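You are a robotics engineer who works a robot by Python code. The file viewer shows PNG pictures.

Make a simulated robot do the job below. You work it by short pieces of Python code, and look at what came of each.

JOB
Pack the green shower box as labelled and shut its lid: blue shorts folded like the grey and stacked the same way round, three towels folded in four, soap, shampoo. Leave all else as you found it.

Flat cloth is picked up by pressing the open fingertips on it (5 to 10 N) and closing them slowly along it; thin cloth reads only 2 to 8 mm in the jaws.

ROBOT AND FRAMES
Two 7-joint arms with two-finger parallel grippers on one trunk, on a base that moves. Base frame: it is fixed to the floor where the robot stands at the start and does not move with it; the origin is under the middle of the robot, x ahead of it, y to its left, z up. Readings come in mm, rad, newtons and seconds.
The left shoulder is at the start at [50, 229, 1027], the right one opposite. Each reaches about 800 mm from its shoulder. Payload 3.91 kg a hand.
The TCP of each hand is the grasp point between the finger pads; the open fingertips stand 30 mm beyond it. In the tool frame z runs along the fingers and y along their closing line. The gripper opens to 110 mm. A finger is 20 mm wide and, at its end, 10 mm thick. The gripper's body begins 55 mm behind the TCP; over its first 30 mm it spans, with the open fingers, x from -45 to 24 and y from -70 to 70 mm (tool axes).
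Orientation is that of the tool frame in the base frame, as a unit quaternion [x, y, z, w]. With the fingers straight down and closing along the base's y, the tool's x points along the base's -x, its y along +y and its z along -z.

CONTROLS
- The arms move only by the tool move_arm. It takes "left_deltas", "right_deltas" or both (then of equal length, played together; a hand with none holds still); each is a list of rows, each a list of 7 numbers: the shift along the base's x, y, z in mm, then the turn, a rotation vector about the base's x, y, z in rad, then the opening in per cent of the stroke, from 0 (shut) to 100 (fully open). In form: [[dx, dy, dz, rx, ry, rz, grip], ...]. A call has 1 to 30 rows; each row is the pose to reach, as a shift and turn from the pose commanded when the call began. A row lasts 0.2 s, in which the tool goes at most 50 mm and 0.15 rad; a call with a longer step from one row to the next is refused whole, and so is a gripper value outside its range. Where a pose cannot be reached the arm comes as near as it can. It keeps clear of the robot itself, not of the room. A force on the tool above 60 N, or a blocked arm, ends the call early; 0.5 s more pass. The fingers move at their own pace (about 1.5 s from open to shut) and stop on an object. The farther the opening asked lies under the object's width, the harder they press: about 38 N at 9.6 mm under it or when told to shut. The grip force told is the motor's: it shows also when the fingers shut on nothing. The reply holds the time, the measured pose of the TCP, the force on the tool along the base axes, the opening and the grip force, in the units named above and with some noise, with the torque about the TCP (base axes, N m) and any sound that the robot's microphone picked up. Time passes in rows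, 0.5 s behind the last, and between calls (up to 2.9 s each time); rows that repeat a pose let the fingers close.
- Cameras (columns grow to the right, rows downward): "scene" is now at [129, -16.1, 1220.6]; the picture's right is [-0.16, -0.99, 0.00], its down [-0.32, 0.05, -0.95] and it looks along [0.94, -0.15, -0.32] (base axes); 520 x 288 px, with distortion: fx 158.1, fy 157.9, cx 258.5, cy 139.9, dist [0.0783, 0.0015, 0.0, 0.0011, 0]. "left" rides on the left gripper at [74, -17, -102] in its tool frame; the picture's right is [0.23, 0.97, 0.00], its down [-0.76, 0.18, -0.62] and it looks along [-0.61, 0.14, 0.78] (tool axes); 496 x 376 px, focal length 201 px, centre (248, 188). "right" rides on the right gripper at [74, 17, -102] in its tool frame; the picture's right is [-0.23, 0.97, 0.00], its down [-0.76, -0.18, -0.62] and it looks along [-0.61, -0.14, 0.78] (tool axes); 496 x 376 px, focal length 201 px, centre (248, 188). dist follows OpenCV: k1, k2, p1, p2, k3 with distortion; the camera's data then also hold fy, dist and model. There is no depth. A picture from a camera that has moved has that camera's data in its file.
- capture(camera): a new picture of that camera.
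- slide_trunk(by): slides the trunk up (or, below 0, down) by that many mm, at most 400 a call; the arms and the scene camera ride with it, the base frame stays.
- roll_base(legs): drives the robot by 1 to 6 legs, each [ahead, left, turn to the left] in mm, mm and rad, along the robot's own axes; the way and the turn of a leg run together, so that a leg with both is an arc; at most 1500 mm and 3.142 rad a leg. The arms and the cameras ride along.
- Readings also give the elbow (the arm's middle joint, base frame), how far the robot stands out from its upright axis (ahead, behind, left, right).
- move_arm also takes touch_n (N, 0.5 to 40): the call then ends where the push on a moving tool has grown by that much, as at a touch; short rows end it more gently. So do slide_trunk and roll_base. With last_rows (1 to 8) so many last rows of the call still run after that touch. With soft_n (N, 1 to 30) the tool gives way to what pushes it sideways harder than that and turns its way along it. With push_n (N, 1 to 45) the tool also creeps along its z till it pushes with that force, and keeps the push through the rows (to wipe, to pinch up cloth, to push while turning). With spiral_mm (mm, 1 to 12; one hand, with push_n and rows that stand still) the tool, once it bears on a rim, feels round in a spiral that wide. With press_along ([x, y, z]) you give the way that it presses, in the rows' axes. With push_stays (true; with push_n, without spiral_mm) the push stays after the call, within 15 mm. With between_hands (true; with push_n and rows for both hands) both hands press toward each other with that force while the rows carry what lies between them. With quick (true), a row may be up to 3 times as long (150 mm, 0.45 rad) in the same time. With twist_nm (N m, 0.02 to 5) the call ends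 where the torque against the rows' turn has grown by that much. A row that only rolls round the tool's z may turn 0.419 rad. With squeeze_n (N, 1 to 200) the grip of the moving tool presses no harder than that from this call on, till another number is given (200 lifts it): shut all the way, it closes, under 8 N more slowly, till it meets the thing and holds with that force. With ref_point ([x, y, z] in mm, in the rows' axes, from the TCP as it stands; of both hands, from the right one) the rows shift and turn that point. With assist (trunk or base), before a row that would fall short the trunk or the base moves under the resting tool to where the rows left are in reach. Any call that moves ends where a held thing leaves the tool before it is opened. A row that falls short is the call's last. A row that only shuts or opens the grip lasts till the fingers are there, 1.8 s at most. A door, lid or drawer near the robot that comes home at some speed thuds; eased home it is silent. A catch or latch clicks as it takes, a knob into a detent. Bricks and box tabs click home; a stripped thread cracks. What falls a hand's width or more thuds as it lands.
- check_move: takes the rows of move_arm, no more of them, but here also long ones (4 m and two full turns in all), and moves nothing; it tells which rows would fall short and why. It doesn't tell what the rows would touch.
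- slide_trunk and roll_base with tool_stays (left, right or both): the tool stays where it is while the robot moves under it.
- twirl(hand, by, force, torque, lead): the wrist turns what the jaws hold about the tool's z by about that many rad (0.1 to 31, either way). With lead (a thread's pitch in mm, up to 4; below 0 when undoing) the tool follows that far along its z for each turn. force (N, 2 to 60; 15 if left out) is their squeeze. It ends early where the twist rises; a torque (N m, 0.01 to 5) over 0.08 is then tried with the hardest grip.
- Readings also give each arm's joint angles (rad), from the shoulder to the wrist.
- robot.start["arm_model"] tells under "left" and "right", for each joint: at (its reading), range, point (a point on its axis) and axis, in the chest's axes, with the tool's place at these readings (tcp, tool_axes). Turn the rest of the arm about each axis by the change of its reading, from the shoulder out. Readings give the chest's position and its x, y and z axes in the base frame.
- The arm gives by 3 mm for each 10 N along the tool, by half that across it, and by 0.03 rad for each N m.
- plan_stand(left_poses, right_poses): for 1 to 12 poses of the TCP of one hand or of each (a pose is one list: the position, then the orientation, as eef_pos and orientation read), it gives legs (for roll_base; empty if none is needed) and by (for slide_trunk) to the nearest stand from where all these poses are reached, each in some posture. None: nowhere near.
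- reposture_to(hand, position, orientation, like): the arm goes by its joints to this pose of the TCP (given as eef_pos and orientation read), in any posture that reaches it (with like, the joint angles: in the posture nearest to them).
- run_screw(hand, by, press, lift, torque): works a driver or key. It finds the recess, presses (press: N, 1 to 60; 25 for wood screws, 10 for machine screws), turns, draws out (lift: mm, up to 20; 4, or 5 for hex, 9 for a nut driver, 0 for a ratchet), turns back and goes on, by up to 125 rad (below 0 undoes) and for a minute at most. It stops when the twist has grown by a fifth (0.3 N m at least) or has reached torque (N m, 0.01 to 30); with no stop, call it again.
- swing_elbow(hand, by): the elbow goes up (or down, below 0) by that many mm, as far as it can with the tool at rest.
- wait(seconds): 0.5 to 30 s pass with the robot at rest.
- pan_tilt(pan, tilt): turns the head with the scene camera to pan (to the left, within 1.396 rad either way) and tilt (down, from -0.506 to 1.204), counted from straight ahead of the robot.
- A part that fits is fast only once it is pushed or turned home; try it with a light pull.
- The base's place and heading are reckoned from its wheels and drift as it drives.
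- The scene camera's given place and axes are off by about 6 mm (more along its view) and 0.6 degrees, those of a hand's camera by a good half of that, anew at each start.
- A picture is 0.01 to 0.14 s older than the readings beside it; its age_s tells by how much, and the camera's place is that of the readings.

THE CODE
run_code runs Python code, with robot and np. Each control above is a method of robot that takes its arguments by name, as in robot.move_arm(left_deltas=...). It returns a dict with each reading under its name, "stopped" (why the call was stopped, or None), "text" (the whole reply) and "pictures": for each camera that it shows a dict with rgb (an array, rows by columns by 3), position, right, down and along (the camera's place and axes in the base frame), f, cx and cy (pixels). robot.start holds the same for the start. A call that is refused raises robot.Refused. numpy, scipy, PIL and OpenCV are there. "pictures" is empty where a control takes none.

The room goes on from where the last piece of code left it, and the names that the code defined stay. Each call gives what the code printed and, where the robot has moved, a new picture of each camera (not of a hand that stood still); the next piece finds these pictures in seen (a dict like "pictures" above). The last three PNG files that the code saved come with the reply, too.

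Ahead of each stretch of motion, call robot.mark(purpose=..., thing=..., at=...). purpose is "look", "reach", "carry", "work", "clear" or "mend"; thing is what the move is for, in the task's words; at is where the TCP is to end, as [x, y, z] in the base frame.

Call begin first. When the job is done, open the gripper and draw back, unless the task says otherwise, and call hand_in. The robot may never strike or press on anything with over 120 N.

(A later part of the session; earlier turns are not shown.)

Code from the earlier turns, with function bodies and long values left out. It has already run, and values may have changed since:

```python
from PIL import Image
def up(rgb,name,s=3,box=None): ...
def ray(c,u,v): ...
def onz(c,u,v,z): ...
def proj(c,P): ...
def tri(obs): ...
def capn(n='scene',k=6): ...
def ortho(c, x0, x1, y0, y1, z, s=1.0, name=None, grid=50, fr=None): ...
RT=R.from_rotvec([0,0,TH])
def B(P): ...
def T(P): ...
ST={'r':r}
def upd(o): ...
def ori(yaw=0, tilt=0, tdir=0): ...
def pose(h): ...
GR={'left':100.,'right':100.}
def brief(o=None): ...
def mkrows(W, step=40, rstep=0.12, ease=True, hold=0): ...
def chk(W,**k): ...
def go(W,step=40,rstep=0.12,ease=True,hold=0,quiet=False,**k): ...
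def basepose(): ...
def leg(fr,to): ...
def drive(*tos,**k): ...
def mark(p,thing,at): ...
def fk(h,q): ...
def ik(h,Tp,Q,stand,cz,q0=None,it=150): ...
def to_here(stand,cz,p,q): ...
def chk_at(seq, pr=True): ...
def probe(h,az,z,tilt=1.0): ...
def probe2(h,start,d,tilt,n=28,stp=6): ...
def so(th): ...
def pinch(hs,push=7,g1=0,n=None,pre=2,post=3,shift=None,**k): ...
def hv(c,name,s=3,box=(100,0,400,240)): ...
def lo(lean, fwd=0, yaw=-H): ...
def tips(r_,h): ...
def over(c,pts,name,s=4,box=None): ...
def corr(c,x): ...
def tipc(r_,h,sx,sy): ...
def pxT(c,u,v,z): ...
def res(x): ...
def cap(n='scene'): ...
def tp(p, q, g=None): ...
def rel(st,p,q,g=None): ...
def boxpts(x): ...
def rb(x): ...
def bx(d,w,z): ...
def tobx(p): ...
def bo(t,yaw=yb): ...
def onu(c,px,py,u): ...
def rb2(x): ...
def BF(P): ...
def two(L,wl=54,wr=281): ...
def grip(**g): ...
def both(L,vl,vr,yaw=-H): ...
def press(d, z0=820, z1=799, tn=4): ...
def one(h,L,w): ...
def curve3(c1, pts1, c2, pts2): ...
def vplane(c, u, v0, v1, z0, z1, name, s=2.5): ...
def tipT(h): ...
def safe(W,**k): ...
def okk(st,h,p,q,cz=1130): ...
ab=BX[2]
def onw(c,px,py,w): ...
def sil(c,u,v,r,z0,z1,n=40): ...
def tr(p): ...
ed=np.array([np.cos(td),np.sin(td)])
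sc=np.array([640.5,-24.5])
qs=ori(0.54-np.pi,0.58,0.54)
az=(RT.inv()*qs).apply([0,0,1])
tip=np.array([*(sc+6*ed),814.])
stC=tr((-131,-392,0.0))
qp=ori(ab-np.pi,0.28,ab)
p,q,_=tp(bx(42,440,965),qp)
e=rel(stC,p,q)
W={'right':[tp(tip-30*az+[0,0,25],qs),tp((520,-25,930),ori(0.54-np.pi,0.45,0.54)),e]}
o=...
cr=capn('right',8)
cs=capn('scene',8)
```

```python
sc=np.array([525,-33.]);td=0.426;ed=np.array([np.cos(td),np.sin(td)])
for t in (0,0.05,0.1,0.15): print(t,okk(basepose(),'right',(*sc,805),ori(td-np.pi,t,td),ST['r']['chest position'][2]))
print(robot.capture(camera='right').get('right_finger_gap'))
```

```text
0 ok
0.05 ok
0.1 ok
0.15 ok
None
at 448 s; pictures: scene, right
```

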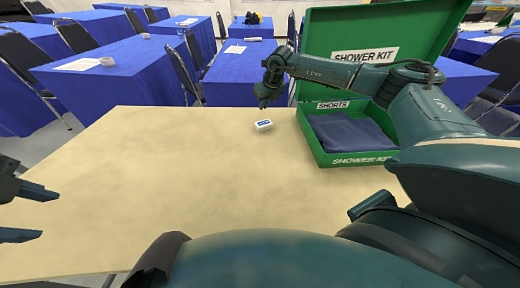

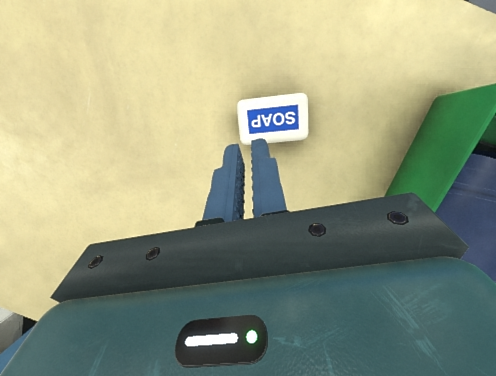

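```python
qs=ori(td-np.pi,0.0,td)
mark('mend','soap',[*sc,836])
GR['right']=100
safe({'right':[tp((*sc,865),qs,100)]},step=12,rstep=0.05)
cr=capn('right',4);ortho(cr,450,600,-110,50,834,5,'ro.png',25,B)
```

```text
10 rows: every row is in reach
t=450.1 stopped=None
 left T[  50.9  381.  1014.5] z-axis[ 0.19  0.05 -0.98] yaw -1.31 F[-0.3, -0.1, 0.0] gap 50.6 gf 0.0 elbowT[-231.  541. 1155.] j[ 1.74  1.12 -1.49  2.24  1.61 -1.59 -0.65]
 right T[524.8 -32.8 895.4] z-axis[ 0.  0. -1.] yaw -2.71 F[0.0, -0.2, -0.4] gap 110.1 gf 0.0 elbowT[ 267. -187. 1104.] j[ 1.48  0.55 -1.52  0.7  -1.62  1.51  0.18]
 base T[-192.5    1.9] 0.456 chest z 1129 
 right joints allow a turn about the tool's z of: [2.793, -3.142]
at 450 s; pictures: scene, right, ro.png
```

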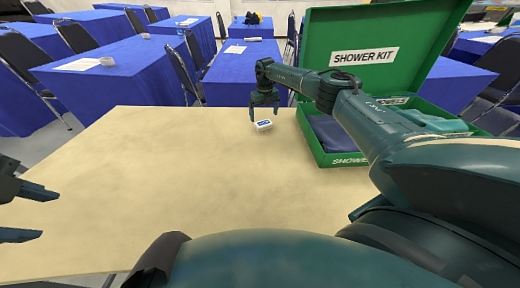

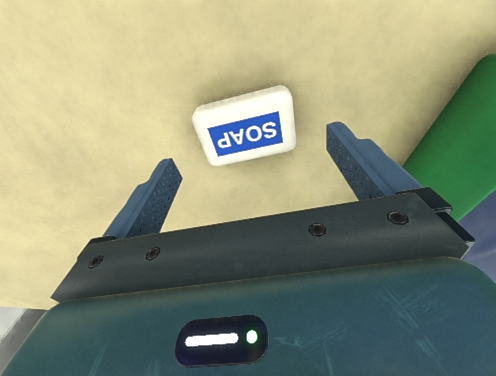

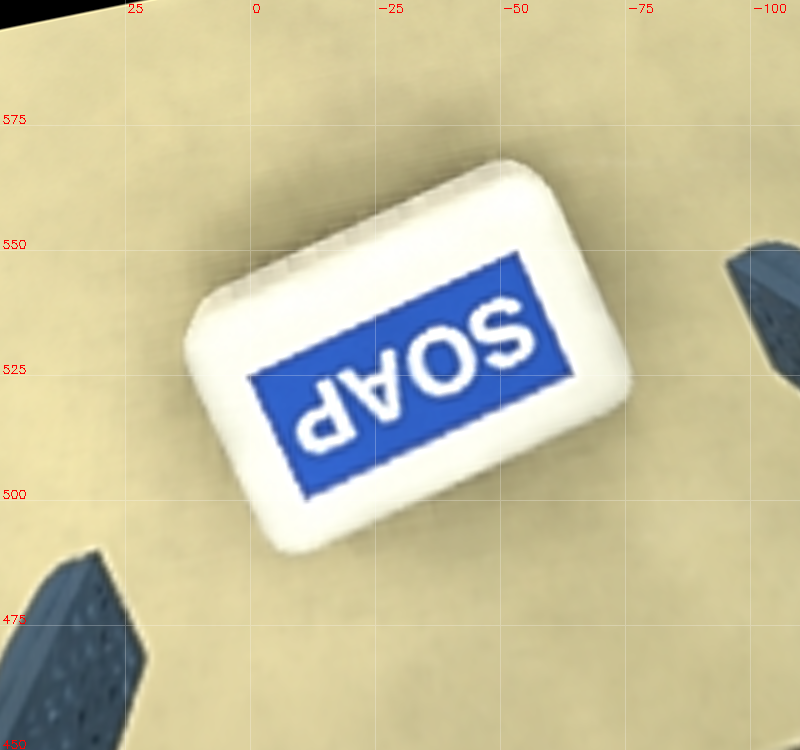

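```python
sc=np.array([525,-32.])
go({'right':[tp((*sc,815),qs,100)]},step=25,quiet=True)
o=go({'right':[tp((*sc,798),qs,100)]},step=4,ease=False,touch_n=3,quiet=True);print(tipT('right'),o['right_contact_force'])
o=upd(robot.move_arm(right_deltas=[[0,0,1.2,0,0,0,100],[0,0,1.2,0,0,0,0],[0,0,1.2,0,0,0,0]],squeeze_n=200));GR['right']=0;brief(o)
c0=cap('right');z0=tipT('right')[2]
o=upd(robot.move_arm(right_deltas=[[0,0,z,0,0,0,0] for z in (3,8,13,15,15,15)]));brief(o)
c1=cap('right')
o=upd(robot.wait(seconds=1.5));brief(o)
c2=cap('right')
Image.fromarray(np.vstack([c['rgb'][80:210,140:360] for c in (c0,c1,c2)])).resize((660,1170),Image.LANCZOS).save('r.png')
def lab(c):
    im=c['rgb'].astype(int);m=(im[...,2]>150)&(im[...,0]<90)&(im[...,2]-im[...,1]>60);m[:70]=0;m[230:]=0;m[:,:160]=0;m[:,340:]=0
    y,x=np.nonzero(m);return round(x.mean(),1),round(y.mean(),1),len(x)
print([lab(c) for c in (c0,c1,c2)])
```

```text
[525.17094623 -32.74922741 804.90053975] [0.0, 0.0, -0.1]
t=453.8 stopped=None
 left T[  51.   381.1 1014.4] z-axis[ 0.19  0.05 -0.98] yaw -1.31 F[-0.3, -0.1, 0.1] gap 50.6 gf 0.0 elbowT[-231.  541. 1155.] j[ 1.74  1.12 -1.49  2.24  1.61 -1.59 -0.65]
 right T[525.  -32.  836.4] z-axis[ 0. -0. -1.] yaw -2.72 F[-0.1, -0.1, -0.6] gap 84.5 gf 37.8 elbowT[ 263. -172. 1077.] j[ 1.38  0.49 -1.53  0.59 -1.62  1.41  0.13]
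 base T[-192.5    1.9] 0.456 chest z 1129 
 left_mean force: [-0.19, -0.05, 0.04] | right_mean force: [0.03, -0.23, -0.5] | right joints allow a turn about the tool's z of: [2.793, -3.142]
t=455.1 stopped=None
 left T[  51.   381.1 1014.4] z-axis[ 0.19  0.05 -0.98] yaw -1.31 F[-0.4, 0.0, 0.0] gap 50.6 gf 0.1 elbowT[-231.  541. 1155.] j[ 1.74  1.12 -1.49  2.24  1.61 -1.59 -0.65]
 right T[525.6 -32.5 851.4] z-axis[ 0. -0. -1.] yaw -2.72 F[0.0, 0.1, -1.8] gap 84.5 gf 37.4 elbowT[ 264. -176. 1084.] j[ 1.41  0.51 -1.53  0.62 -1.62  1.43  0.15]
 base T[-192.5    1.9] 0.456 chest z 1129 
 left_mean force: [-0.2, -0.02, 0.03] | right_mean force: [-0.01, 0.15, -1.79] | right joints allow a turn about the tool's z of: [2.793, -3.142]
t=456.6 stopped=None
 left T[  51.   381.1 1014.4] z-axis[ 0.19  0.05 -0.98] yaw -1.31 F[-0.2, -0.1, 0.0] gap 50.6 gf 0.0 elbowT[-231.  541. 1155.] j[ 1.74  1.12 -1.49  2.24  1.61 -1.59 -0.65]
 right T[525.6 -32.3 851.3] z-axis[ 0. -0. -1.] yaw -2.72 F[0.0, 0.0, -1.8] gap 84.5 gf 38.0 elbowT[ 264. -175. 1084.] j[ 1.41  0.51 -1.53  0.62 -1.62  1.43  0.15]
 base T[-192.5    1.9] 0.456 chest z 1129 
 left_mean force: [-0.19, -0.04, 0.05] | right_mean force: [-0.01, 0.11, -1.78]
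[(np.float64(246.2), np.float64(172.2), 2006), (np.float64(246.4), np.float64(172.3), 2191), (np.float64(247.5), np.float64(172.1), 2340)]
at 457 s; pictures: scene, right, r.png
```

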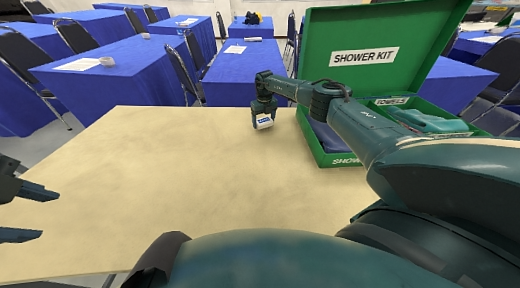

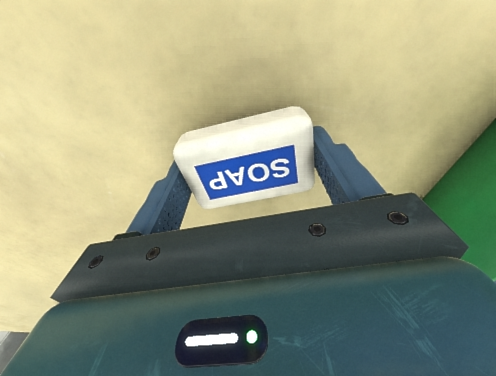

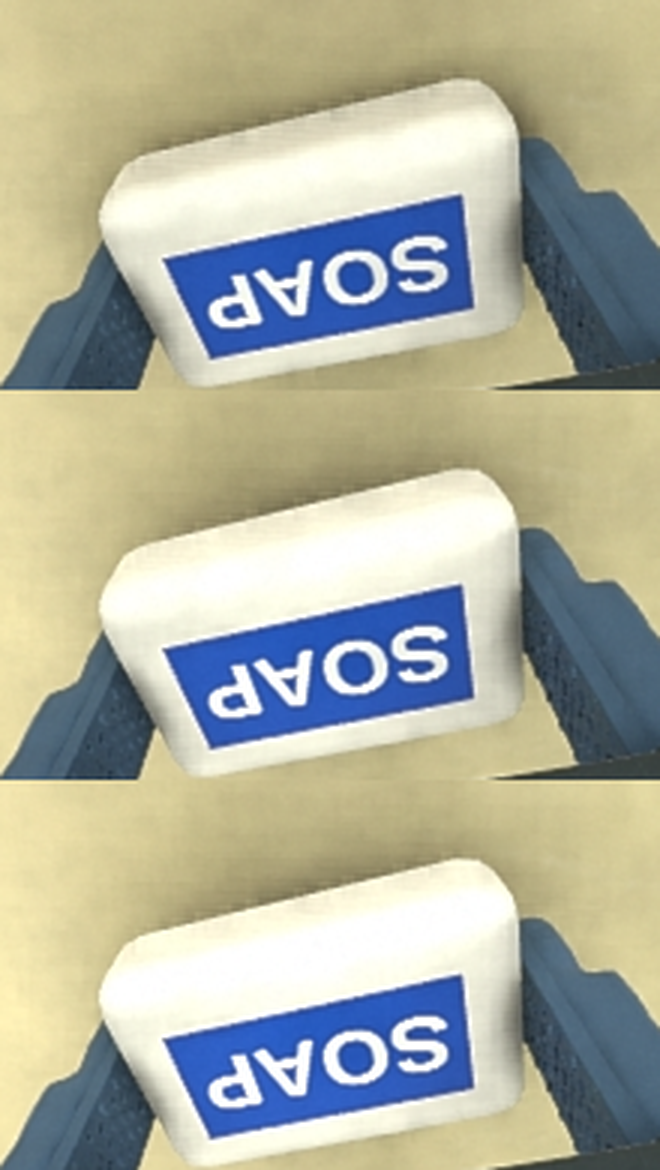

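```python
qp=ori(ab-np.pi,0.0,ab)
p,q,_=tp(bx(38,440,945),qp)
e=rel(stC,p,q);print(e[0])
W={'right':[tp((480,-28,870),qs),e]}
mark('carry','soap',p)
o=safe(W,step=20)
c3=cap('right');print(lab(c3));hv(c3,'r0.png',3,(140,80,360,210))
if o is not None and not o['stopped'] and o['right_finger_gap']>83:
    drive(stC)
    o=upd(robot.pan_tilt(pan=-0.25,tilt=0.75))
cs=capn('scene');cr=capn('right')
ortho(cr,-80,300,-640,-300,877,2.5,'ro.png',50,BF)
ortho(cs,-50,400,-640,50,877,1.5,'so.png',50,BF)
up(cr['rgb'],'r.png',2)
```

```text
[369.18902613  -6.9900057  975.        ]
12 rows: every row is in reach
t=459.5 stopped=None
 left T[  51.   381.1 1014.4] z-axis[ 0.19  0.05 -0.98] yaw -1.31 F[-0.2, -0.2, 0.2] gap 50.6 gf 0.1 elbowT[-231.  541. 1155.] j[ 1.74  1.12 -1.49  2.23  1.61 -1.59 -0.65]
 right T[369.1  -6.8 975. ] z-axis[ 0.  0. -1.] yaw -2.59 F[0.0, -0.3, -1.6] gap 84.5 gf 37.6 elbowT[ 250. -281. 1132.] j[ 1.58  0.86 -1.47  1.63 -1.56  1.68  0.67]
 base T[-192.5    1.9] 0.456 chest z 1129 
 right joints allow a turn about the tool's z of: [2.269, -3.665]
(np.float64(247.3), np.float64(172.2), 2262)
t=464.4 stopped=stopped in leg 1: the robot was blocked (the scanner: something stands in the base's way); the commanded pose is now the measured one
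 left T[ 121.7  261.3 1014.3] z-axis[ 0.2   0.03 -0.98] yaw -1.43 F[-0.2, 0.2, 0.0] gap 50.6 gf 0.2 elbowT[-139.  453. 1155.] j[ 1.74  1.12 -1.49  2.24  1.61 -1.59 -0.65]
 right T[ 391.7 -161.7  974.9] z-axis[ 0. -0. -1.] yaw -2.70 F[0.0, -0.1, -1.7] gap 84.5 gf 37.3 elbowT[ 240. -420. 1132.] j[ 1.58  0.86 -1.47  1.63 -1.56  1.68  0.67]
 base T[-163.5  -83.4] 0.339 chest z 1129 
 the trunk leant on something, up to 5 N | stops so far: 1 | stopped in leg 1: the robot was blocked (the scanner: something stands in the base's way); the commanded pose is now the measured one
at 466 s; pictures: scene, right, left, ro.png, so.png, r.png
```

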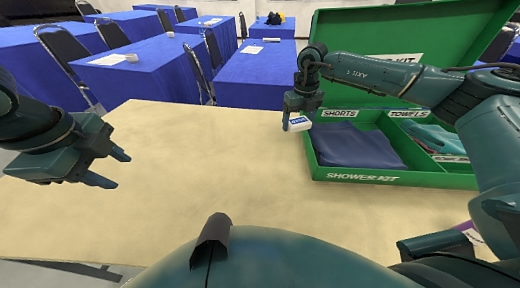

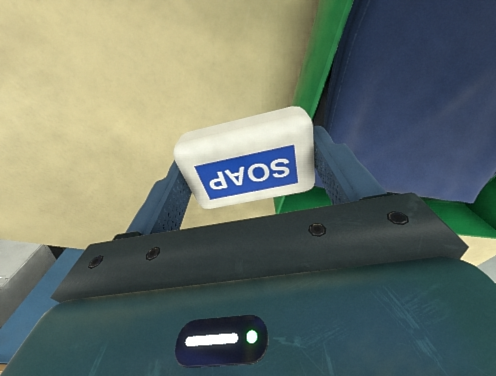

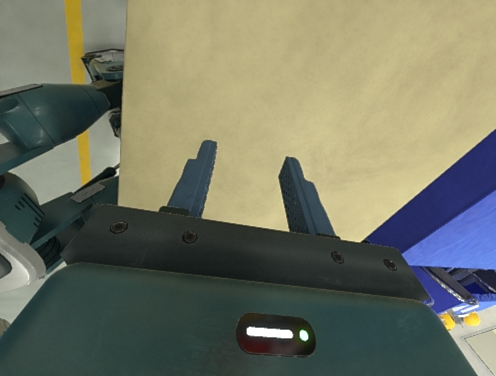

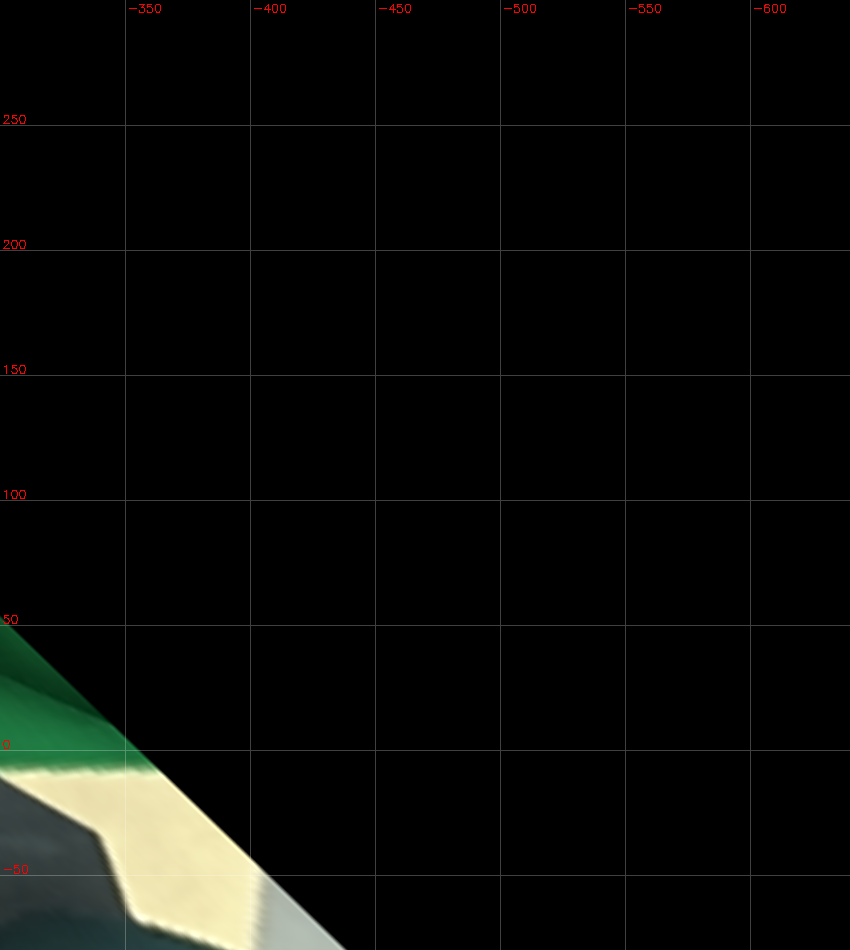

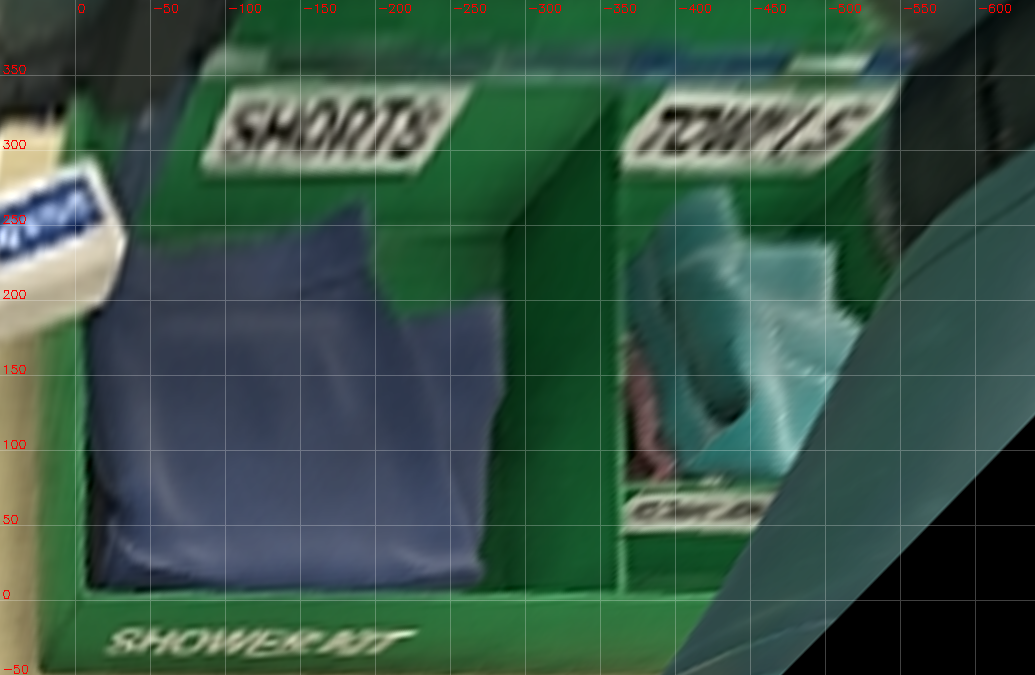

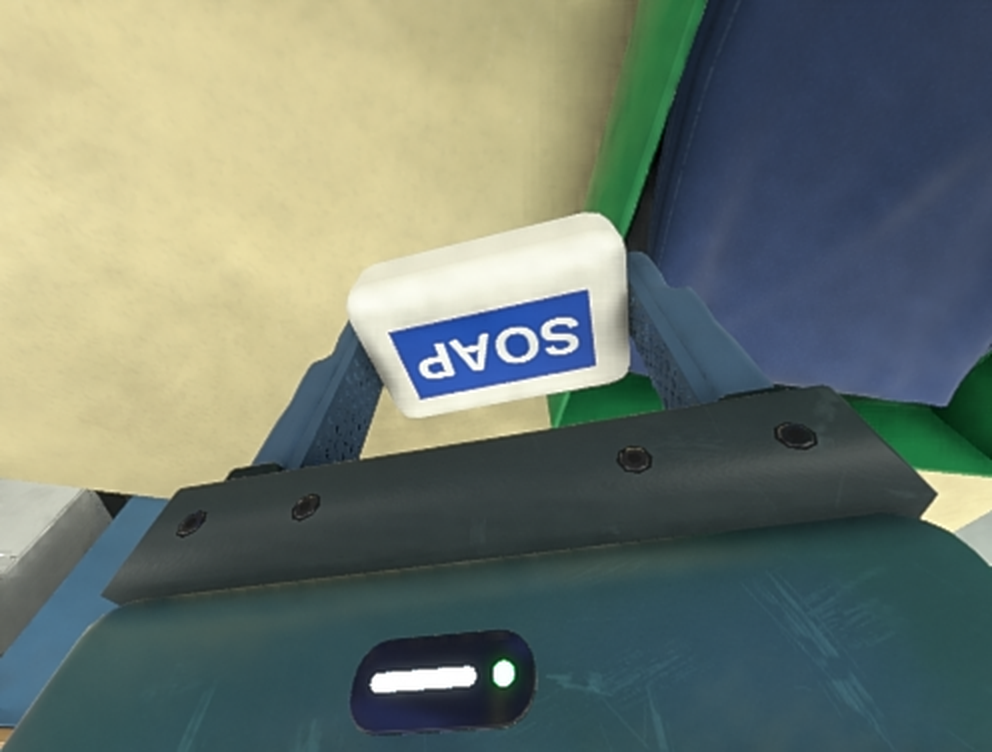

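```python
mark('carry','soap',tp(bx(38,440,945),qp)[0])
stC=tr((-136,-392,0.0))
drive((-192,-180,0.13),stC)
cs=capn('scene');cr=capn('right')
ortho(cr,-80,300,-640,-300,877,2.5,'ro.png',50,BF)
ortho(cs,-50,400,-640,50,877,1.5,'so.png',50,BF)
up(cr['rgb'],'r.png',2)
```

```text
t=469.1 stopped=None
 left T[ 235.2 -167.7 1014.4] z-axis[ 0.2  -0.05 -0.98] yaw -1.81 F[-0.2, -0.1, 0.2] gap 50.6 gf 0.0 elbowT[  66.  107. 1155.] j[ 1.74  1.12 -1.49  2.23  1.61 -1.59 -0.65]
 right T[ 326.9 -660.9  974.7] z-axis[ 0. -0. -1.] yaw -3.09 F[-0.3, -0.4, -1.4] gap 84.5 gf 37.7 elbowT[  91. -844. 1132.] j[ 1.58  0.86 -1.47  1.63 -1.56  1.68  0.67]
 base T[-156.5 -383.3] -0.045 chest z 1128 
 stops so far: 1
at 469 s; pictures: scene, right, left, ro.png, so.png, r.png
```

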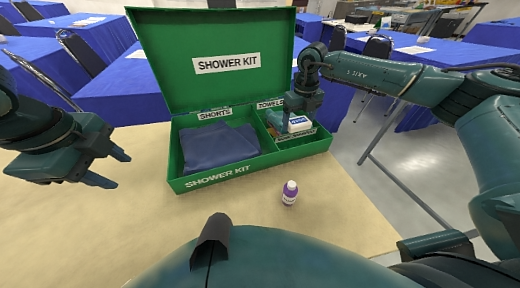

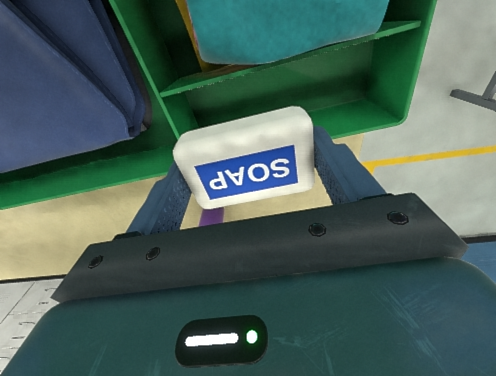

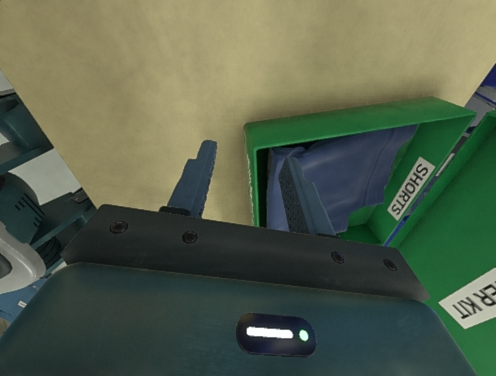

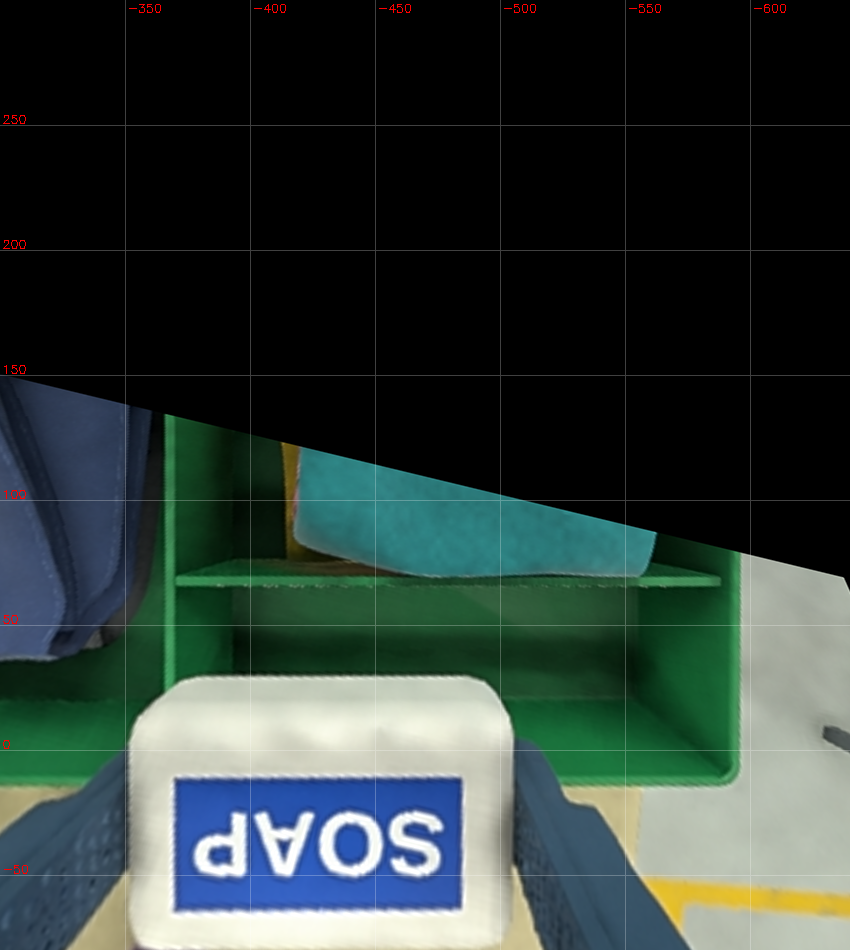

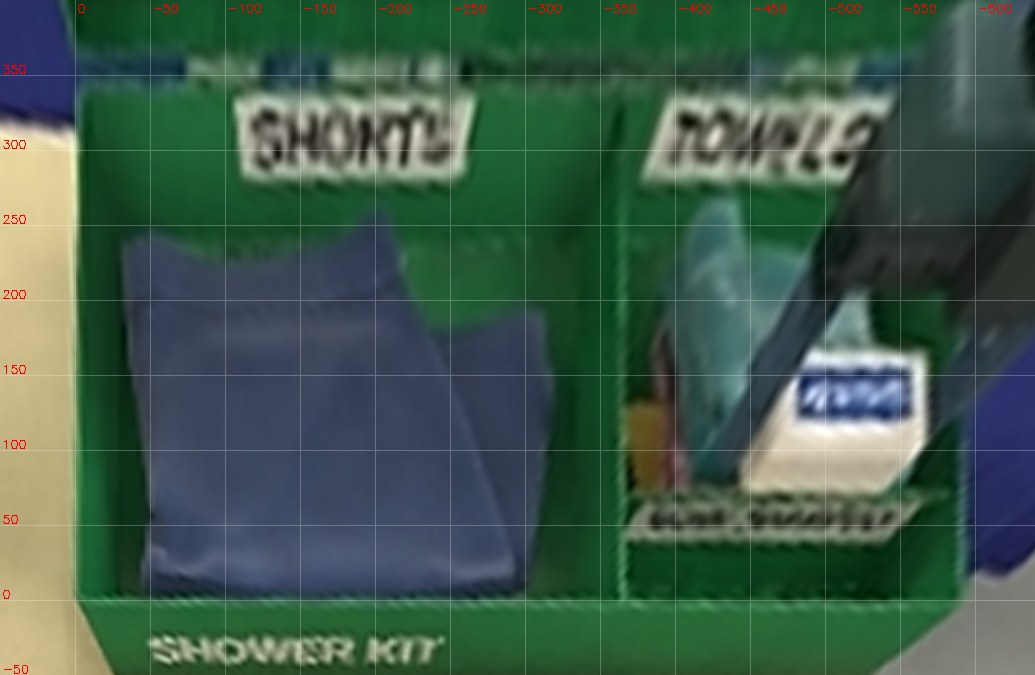

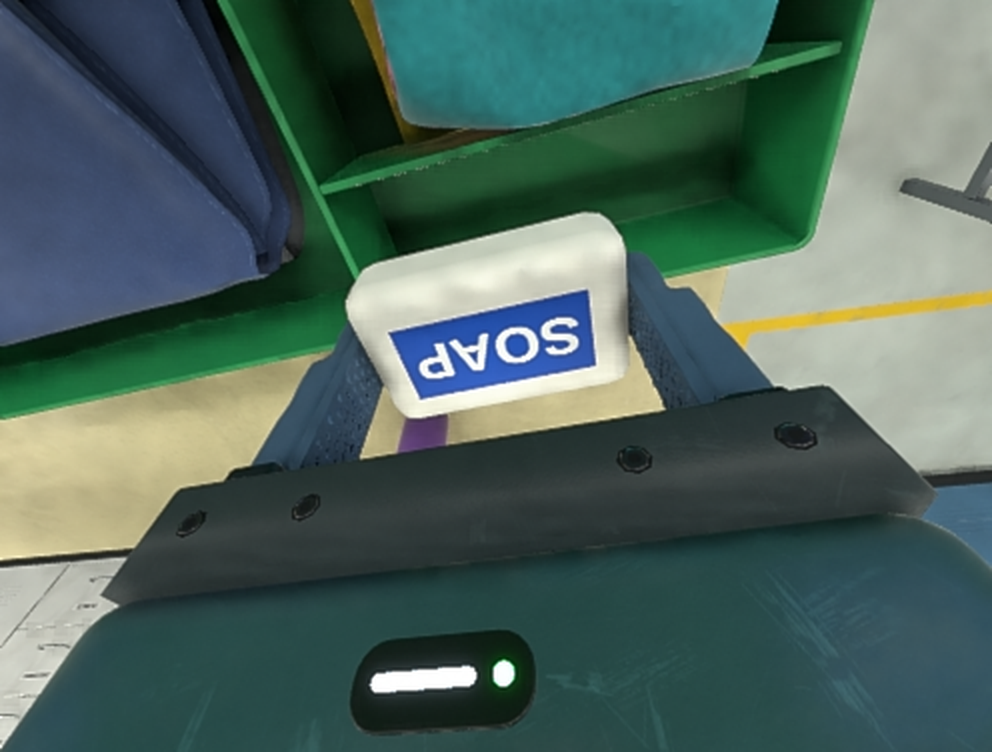

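```python
print(tobx(tipT('right')),tobx(T(np.array(cr['position']))))
mark('carry','soap',tp(bx(28,444,809),qp)[0])
safe({'right':[tp(bx(28,444,900),qp)]},step=20)
cr=capn('right',3);ortho(cr,-60,140,-620,-340,877,3,'ro.png',25,BF)
print(tobx(tipT('right')),tobx(T(np.array(cr['position']))))
```

```text
[ 26.3549516  441.76533758] [ 95.78230189 459.64242738]
4 rows: every row is in reach
t=470.3 stopped=None
 left T[ 235.2 -168.2 1014.5] z-axis[ 0.2  -0.05 -0.98] yaw -1.81 F[-0.1, -0.2, 0.1] gap 50.6 gf 0.1 elbowT[  66.  107. 1155.] j[ 1.74  1.12 -1.49  2.24  1.61 -1.59 -0.65]
 right T[ 328.8 -663.3  930. ] z-axis[ 0. -0. -1.] yaw -3.08 F[-0.1, -0.3, -1.3] gap 84.5 gf 37.9 elbowT[  89. -845. 1114.] j[ 1.5   0.86 -1.5   1.63 -1.62  1.59  0.66]
 base T[-156.5 -383.6] -0.045 chest z 1128 
 right joints allow a turn about the tool's z of: [2.269, -3.665] | stops so far: 1
[ 28.07342571 444.29372058] [ 97.42598777 461.9106774 ]
at 470 s; pictures: scene, right, ro.png
```

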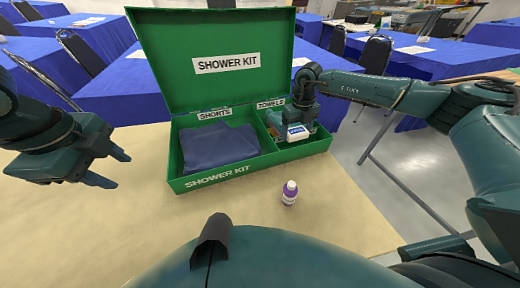

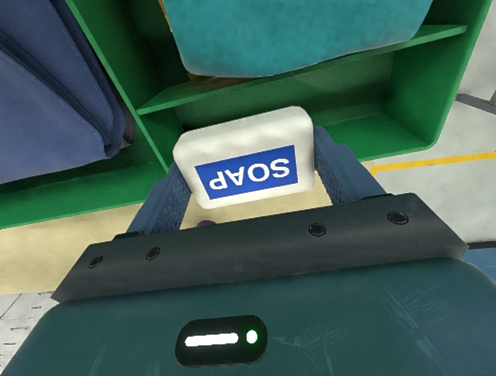

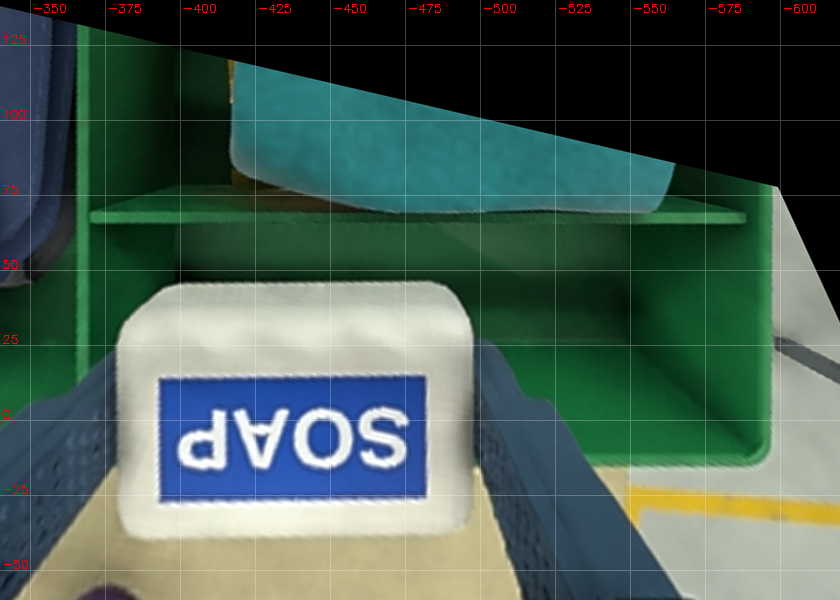

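```python
o=go({'right':[tp(bx(28.5,444,822),qp)]},step=12,touch_n=4,quiet=True);print(o['stopped'],tipT('right'),o['right_contact_force'])
if not o['stopped']:
    o=go({'right':[tp(bx(28.5,444,802),qp)]},step=3,ease=False,touch_n=3,quiet=True);print(o['stopped'],tipT('right'),o['right_contact_force'])
up(cap('right')['rgb'],'r.png',2)
```

```text
None [ 329.18127705 -663.52106801  821.9001199 ] [-0.3, 0.0, -1.8]
stopped in row 6 (right hand): the force on the tool changed by as much as was asked; the commanded pose now lies on the row's line, as far along as the tool got [ 329.55750184 -662.74746933  812.1001199 ] [-0.3, -0.3, 0.1]
at 476 s; pictures: scene, right, r.png
```

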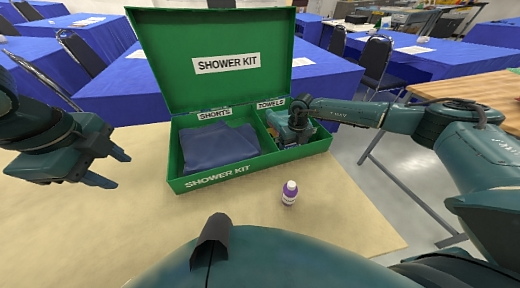

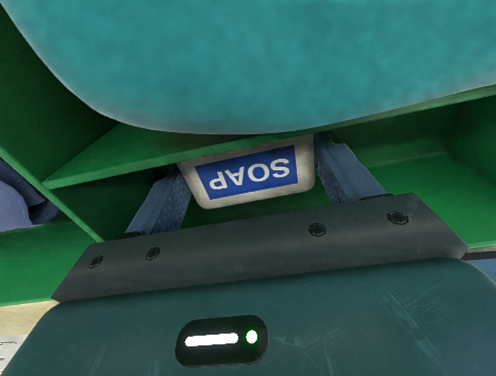

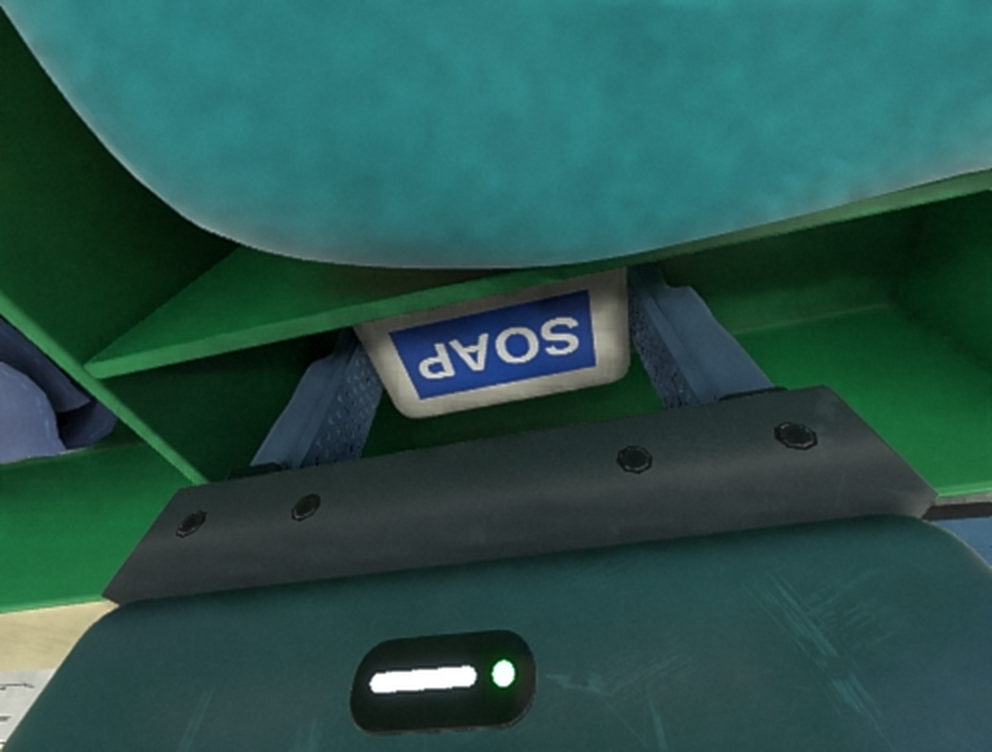

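```python
mark('clear','soap',tp(bx(28,444,930),qp)[0])
grip(right=88)
safe({'right':[tp(bx(28.5,444,930),qp,88)]},step=30,quiet=True)
cA=capn('right',4)
bt=np.array([160,-559.])
mark('reach','shampoo',[*bt,875])
safe({'right':[tp((250,-610,950),qp,75),tp((*bt,935),qp,65)]},step=35)
cB=capn('right',4);cs=capn('scene',8)
up(cA['rgb'],'a.png',2);up(cB['rgb'],'b.png',2);up(cs['rgb'],'s.png',2.5)
```

```text
5 rows: every row is in reach
7 rows: every row is in reach
t=479.4 stopped=None
 left T[ 235.2 -168.2 1014.5] z-axis[ 0.2  -0.05 -0.98] yaw -1.81 F[0.0, 0.1, 0.1] gap 50.6 gf 0.1 elbowT[  66.  107. 1156.] j[ 1.73  1.12 -1.49  2.24  1.61 -1.58 -0.65]
 right T[ 159.2 -559.2  964.2] z-axis[ 0.   -0.01 -1.  ] yaw -3.09 F[0.0, -0.5, -0.1] gap 72.6 gf 0.1 elbowT[  87. -848. 1124.] j[ 1.53  0.87 -1.43  2.31 -1.52  1.68  1.34]
 base T[-156.5 -383.6] -0.045 chest z 1130 
 right joints allow a turn about the tool's z of: [1.571, -4.189] | stops so far: 1
at 479 s; pictures: scene, right, a.png, b.png, s.png
```

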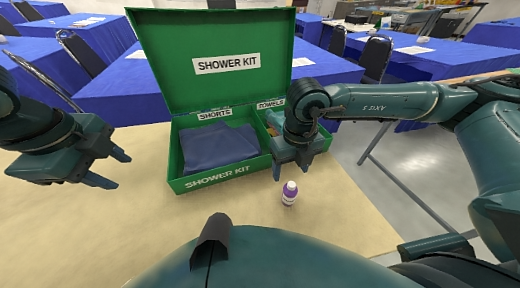

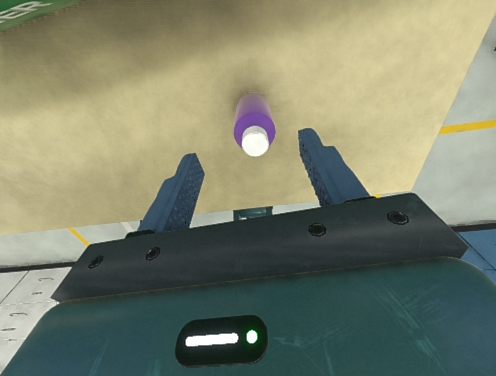

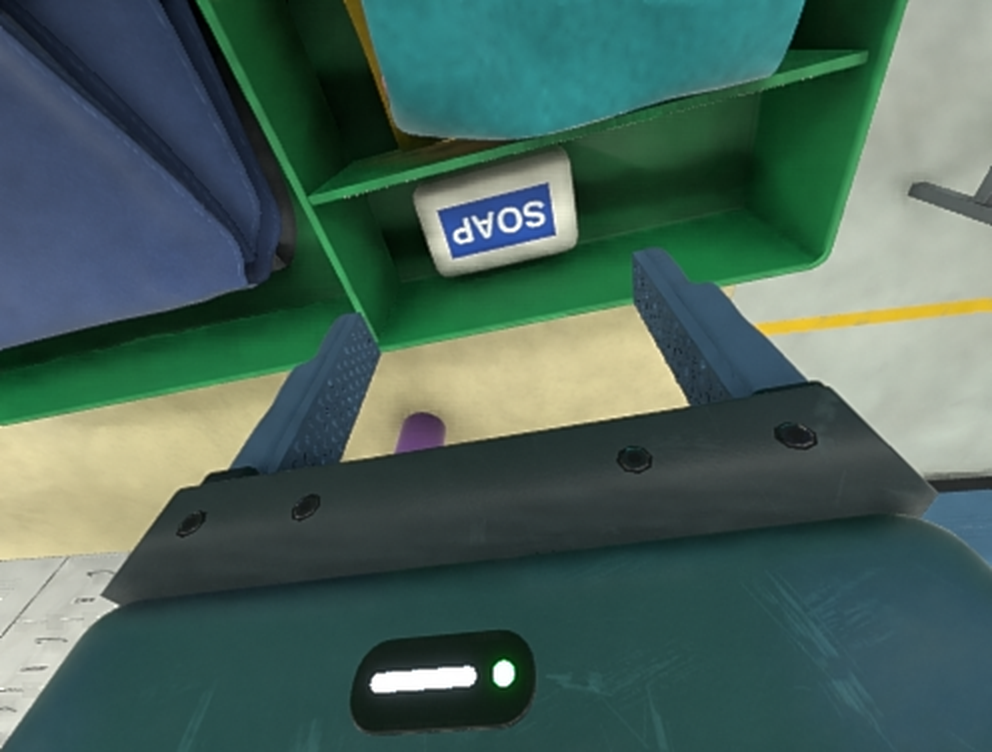

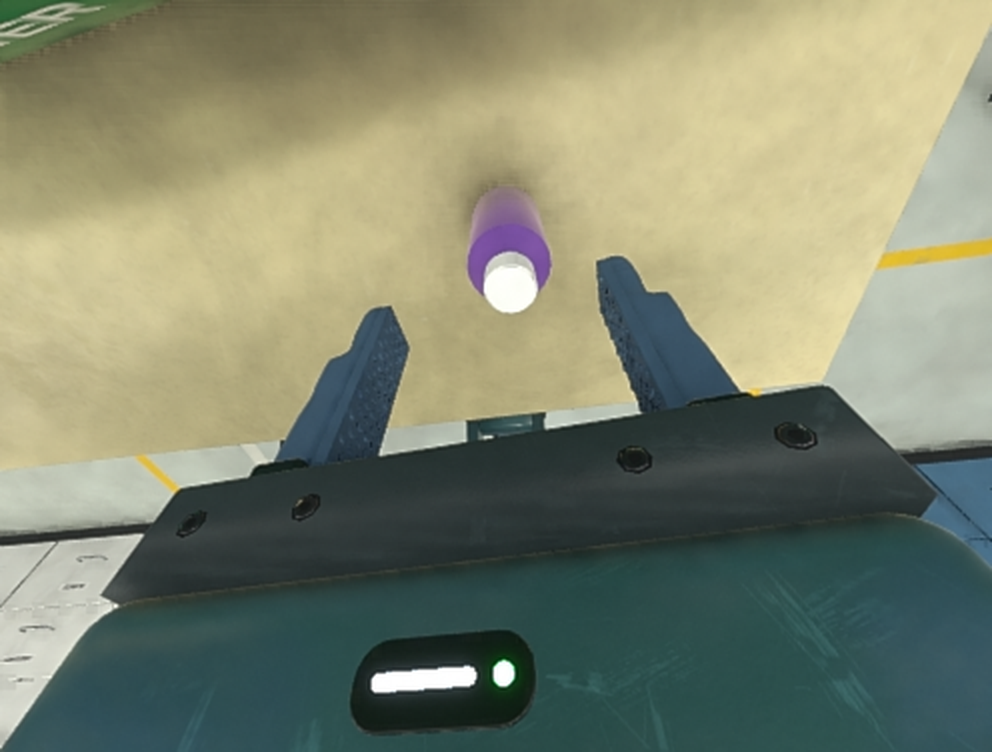

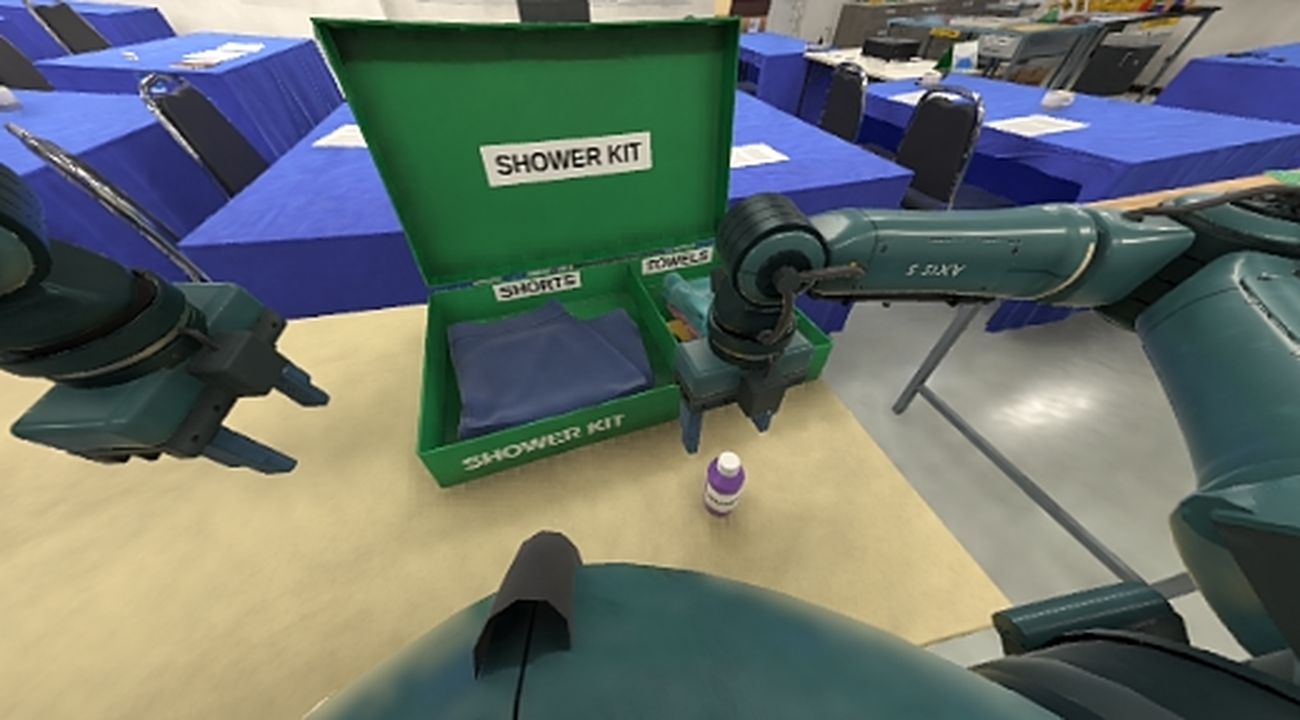

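```python
up(cB['rgb'],'b.png',10,(222,84,288,164))
up(cs['rgb'],'s.png',22,(272,174,308,212))
cl=capn('left',8);up(cl['rgb'],'l.png',8,(400,70,496,170))
p,e=tri([(cs,729/2.5-.5,462/2.5-.5),(cB,511/2-.5,288/2-.5)]);print(T(p),e)
```

```text
[ 149.4281541  -563.54239108  898.        ] [2.5, 2.5]
at 479 s; pictures: b.png, s.png, l.png
```

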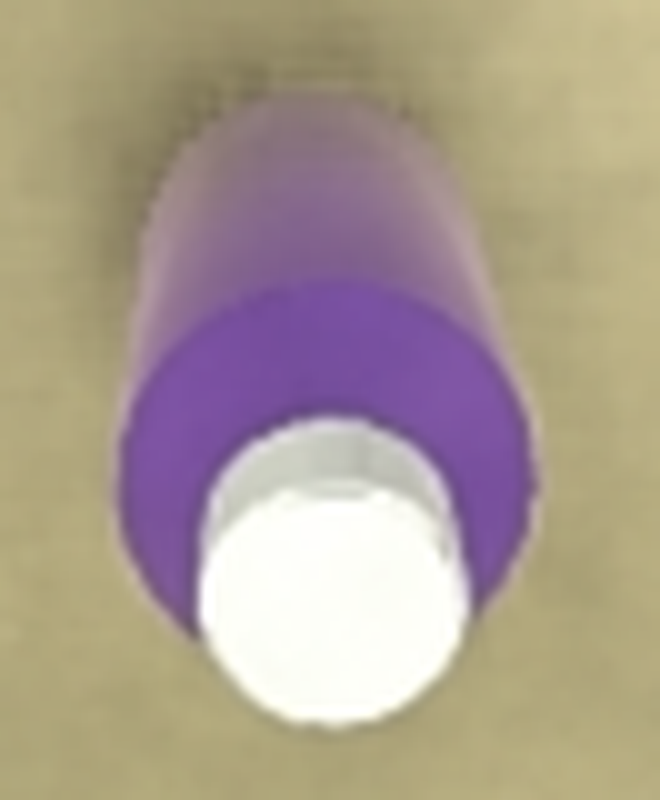

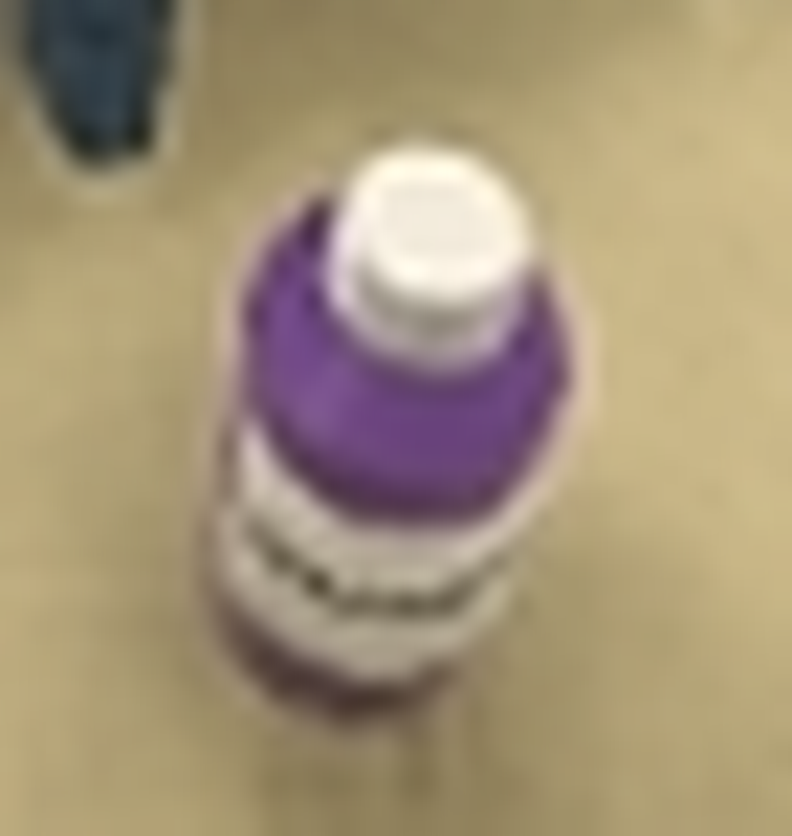

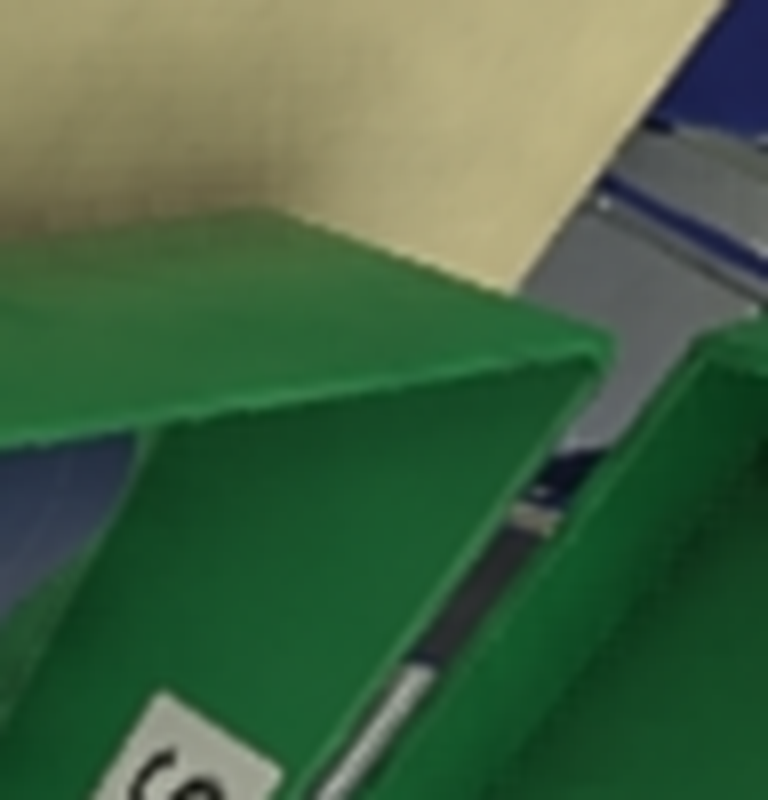

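```python
def L8(x,y,z): 
    p=T(onz(cl,400+x/8-.5,70+y/8-.5,z));return tobx(p).round(1)
print('back rim',L8(598,365,880),L8(298,797,880))
print('lid edge',L8(700,350,888),L8(335,797,888))
print('crease',L8(766,445,885),L8(495,797,885))
print('floor/back',L8(160,430,810),L8(0,720,810),'table corner',L8(262,208,804))
print(tobx(T(np.array(cl['position']))),cl['position'][2])
# bottle from the hand camera alone
for z in (894,898,902): print(z,T(onz(cB,222+333/10-.5,84+604/10-.5,z)))
for z in (868,872): print('shoulder',z,T(onz(cB,222+328/10-.5,84+478/10-.5,z)),np.linalg.norm(onz(cB,222+118/10,84+478/10,z)-onz(cB,222+538/10,84+478/10,z)))
print('base far',T(onz(cB,222+305/10-.5,84+88/10-.5,804)))
```

```text
back rim [332.7   6.1] [331.7 106.6]
lid edge [341.1   1.6] [329.1 100.4]
crease [381.3  27.5] [382.8 114. ]
floor/back [328.2  47.8] [324.8 129.2] table corner [332.4  -0.1]
[ -48.19946938 -138.05014237] 1109.2234463050136
894 [ 145.8494963  -565.45306649  894.        ]
898 [ 147.83178736 -565.62291715  898.        ]
902 [ 149.81407842 -565.79276781  902.        ]
shoulder 868 [ 146.90231887 -565.97751068  868.        ] 42.91805461688444
shoulder 872 [ 148.59977467 -566.11408138  872.        ] 42.04096855370585
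base far [ 168.59774281 -568.59252307  804.        ]
at 479 s; pictures: none, as the robot has not moved
```

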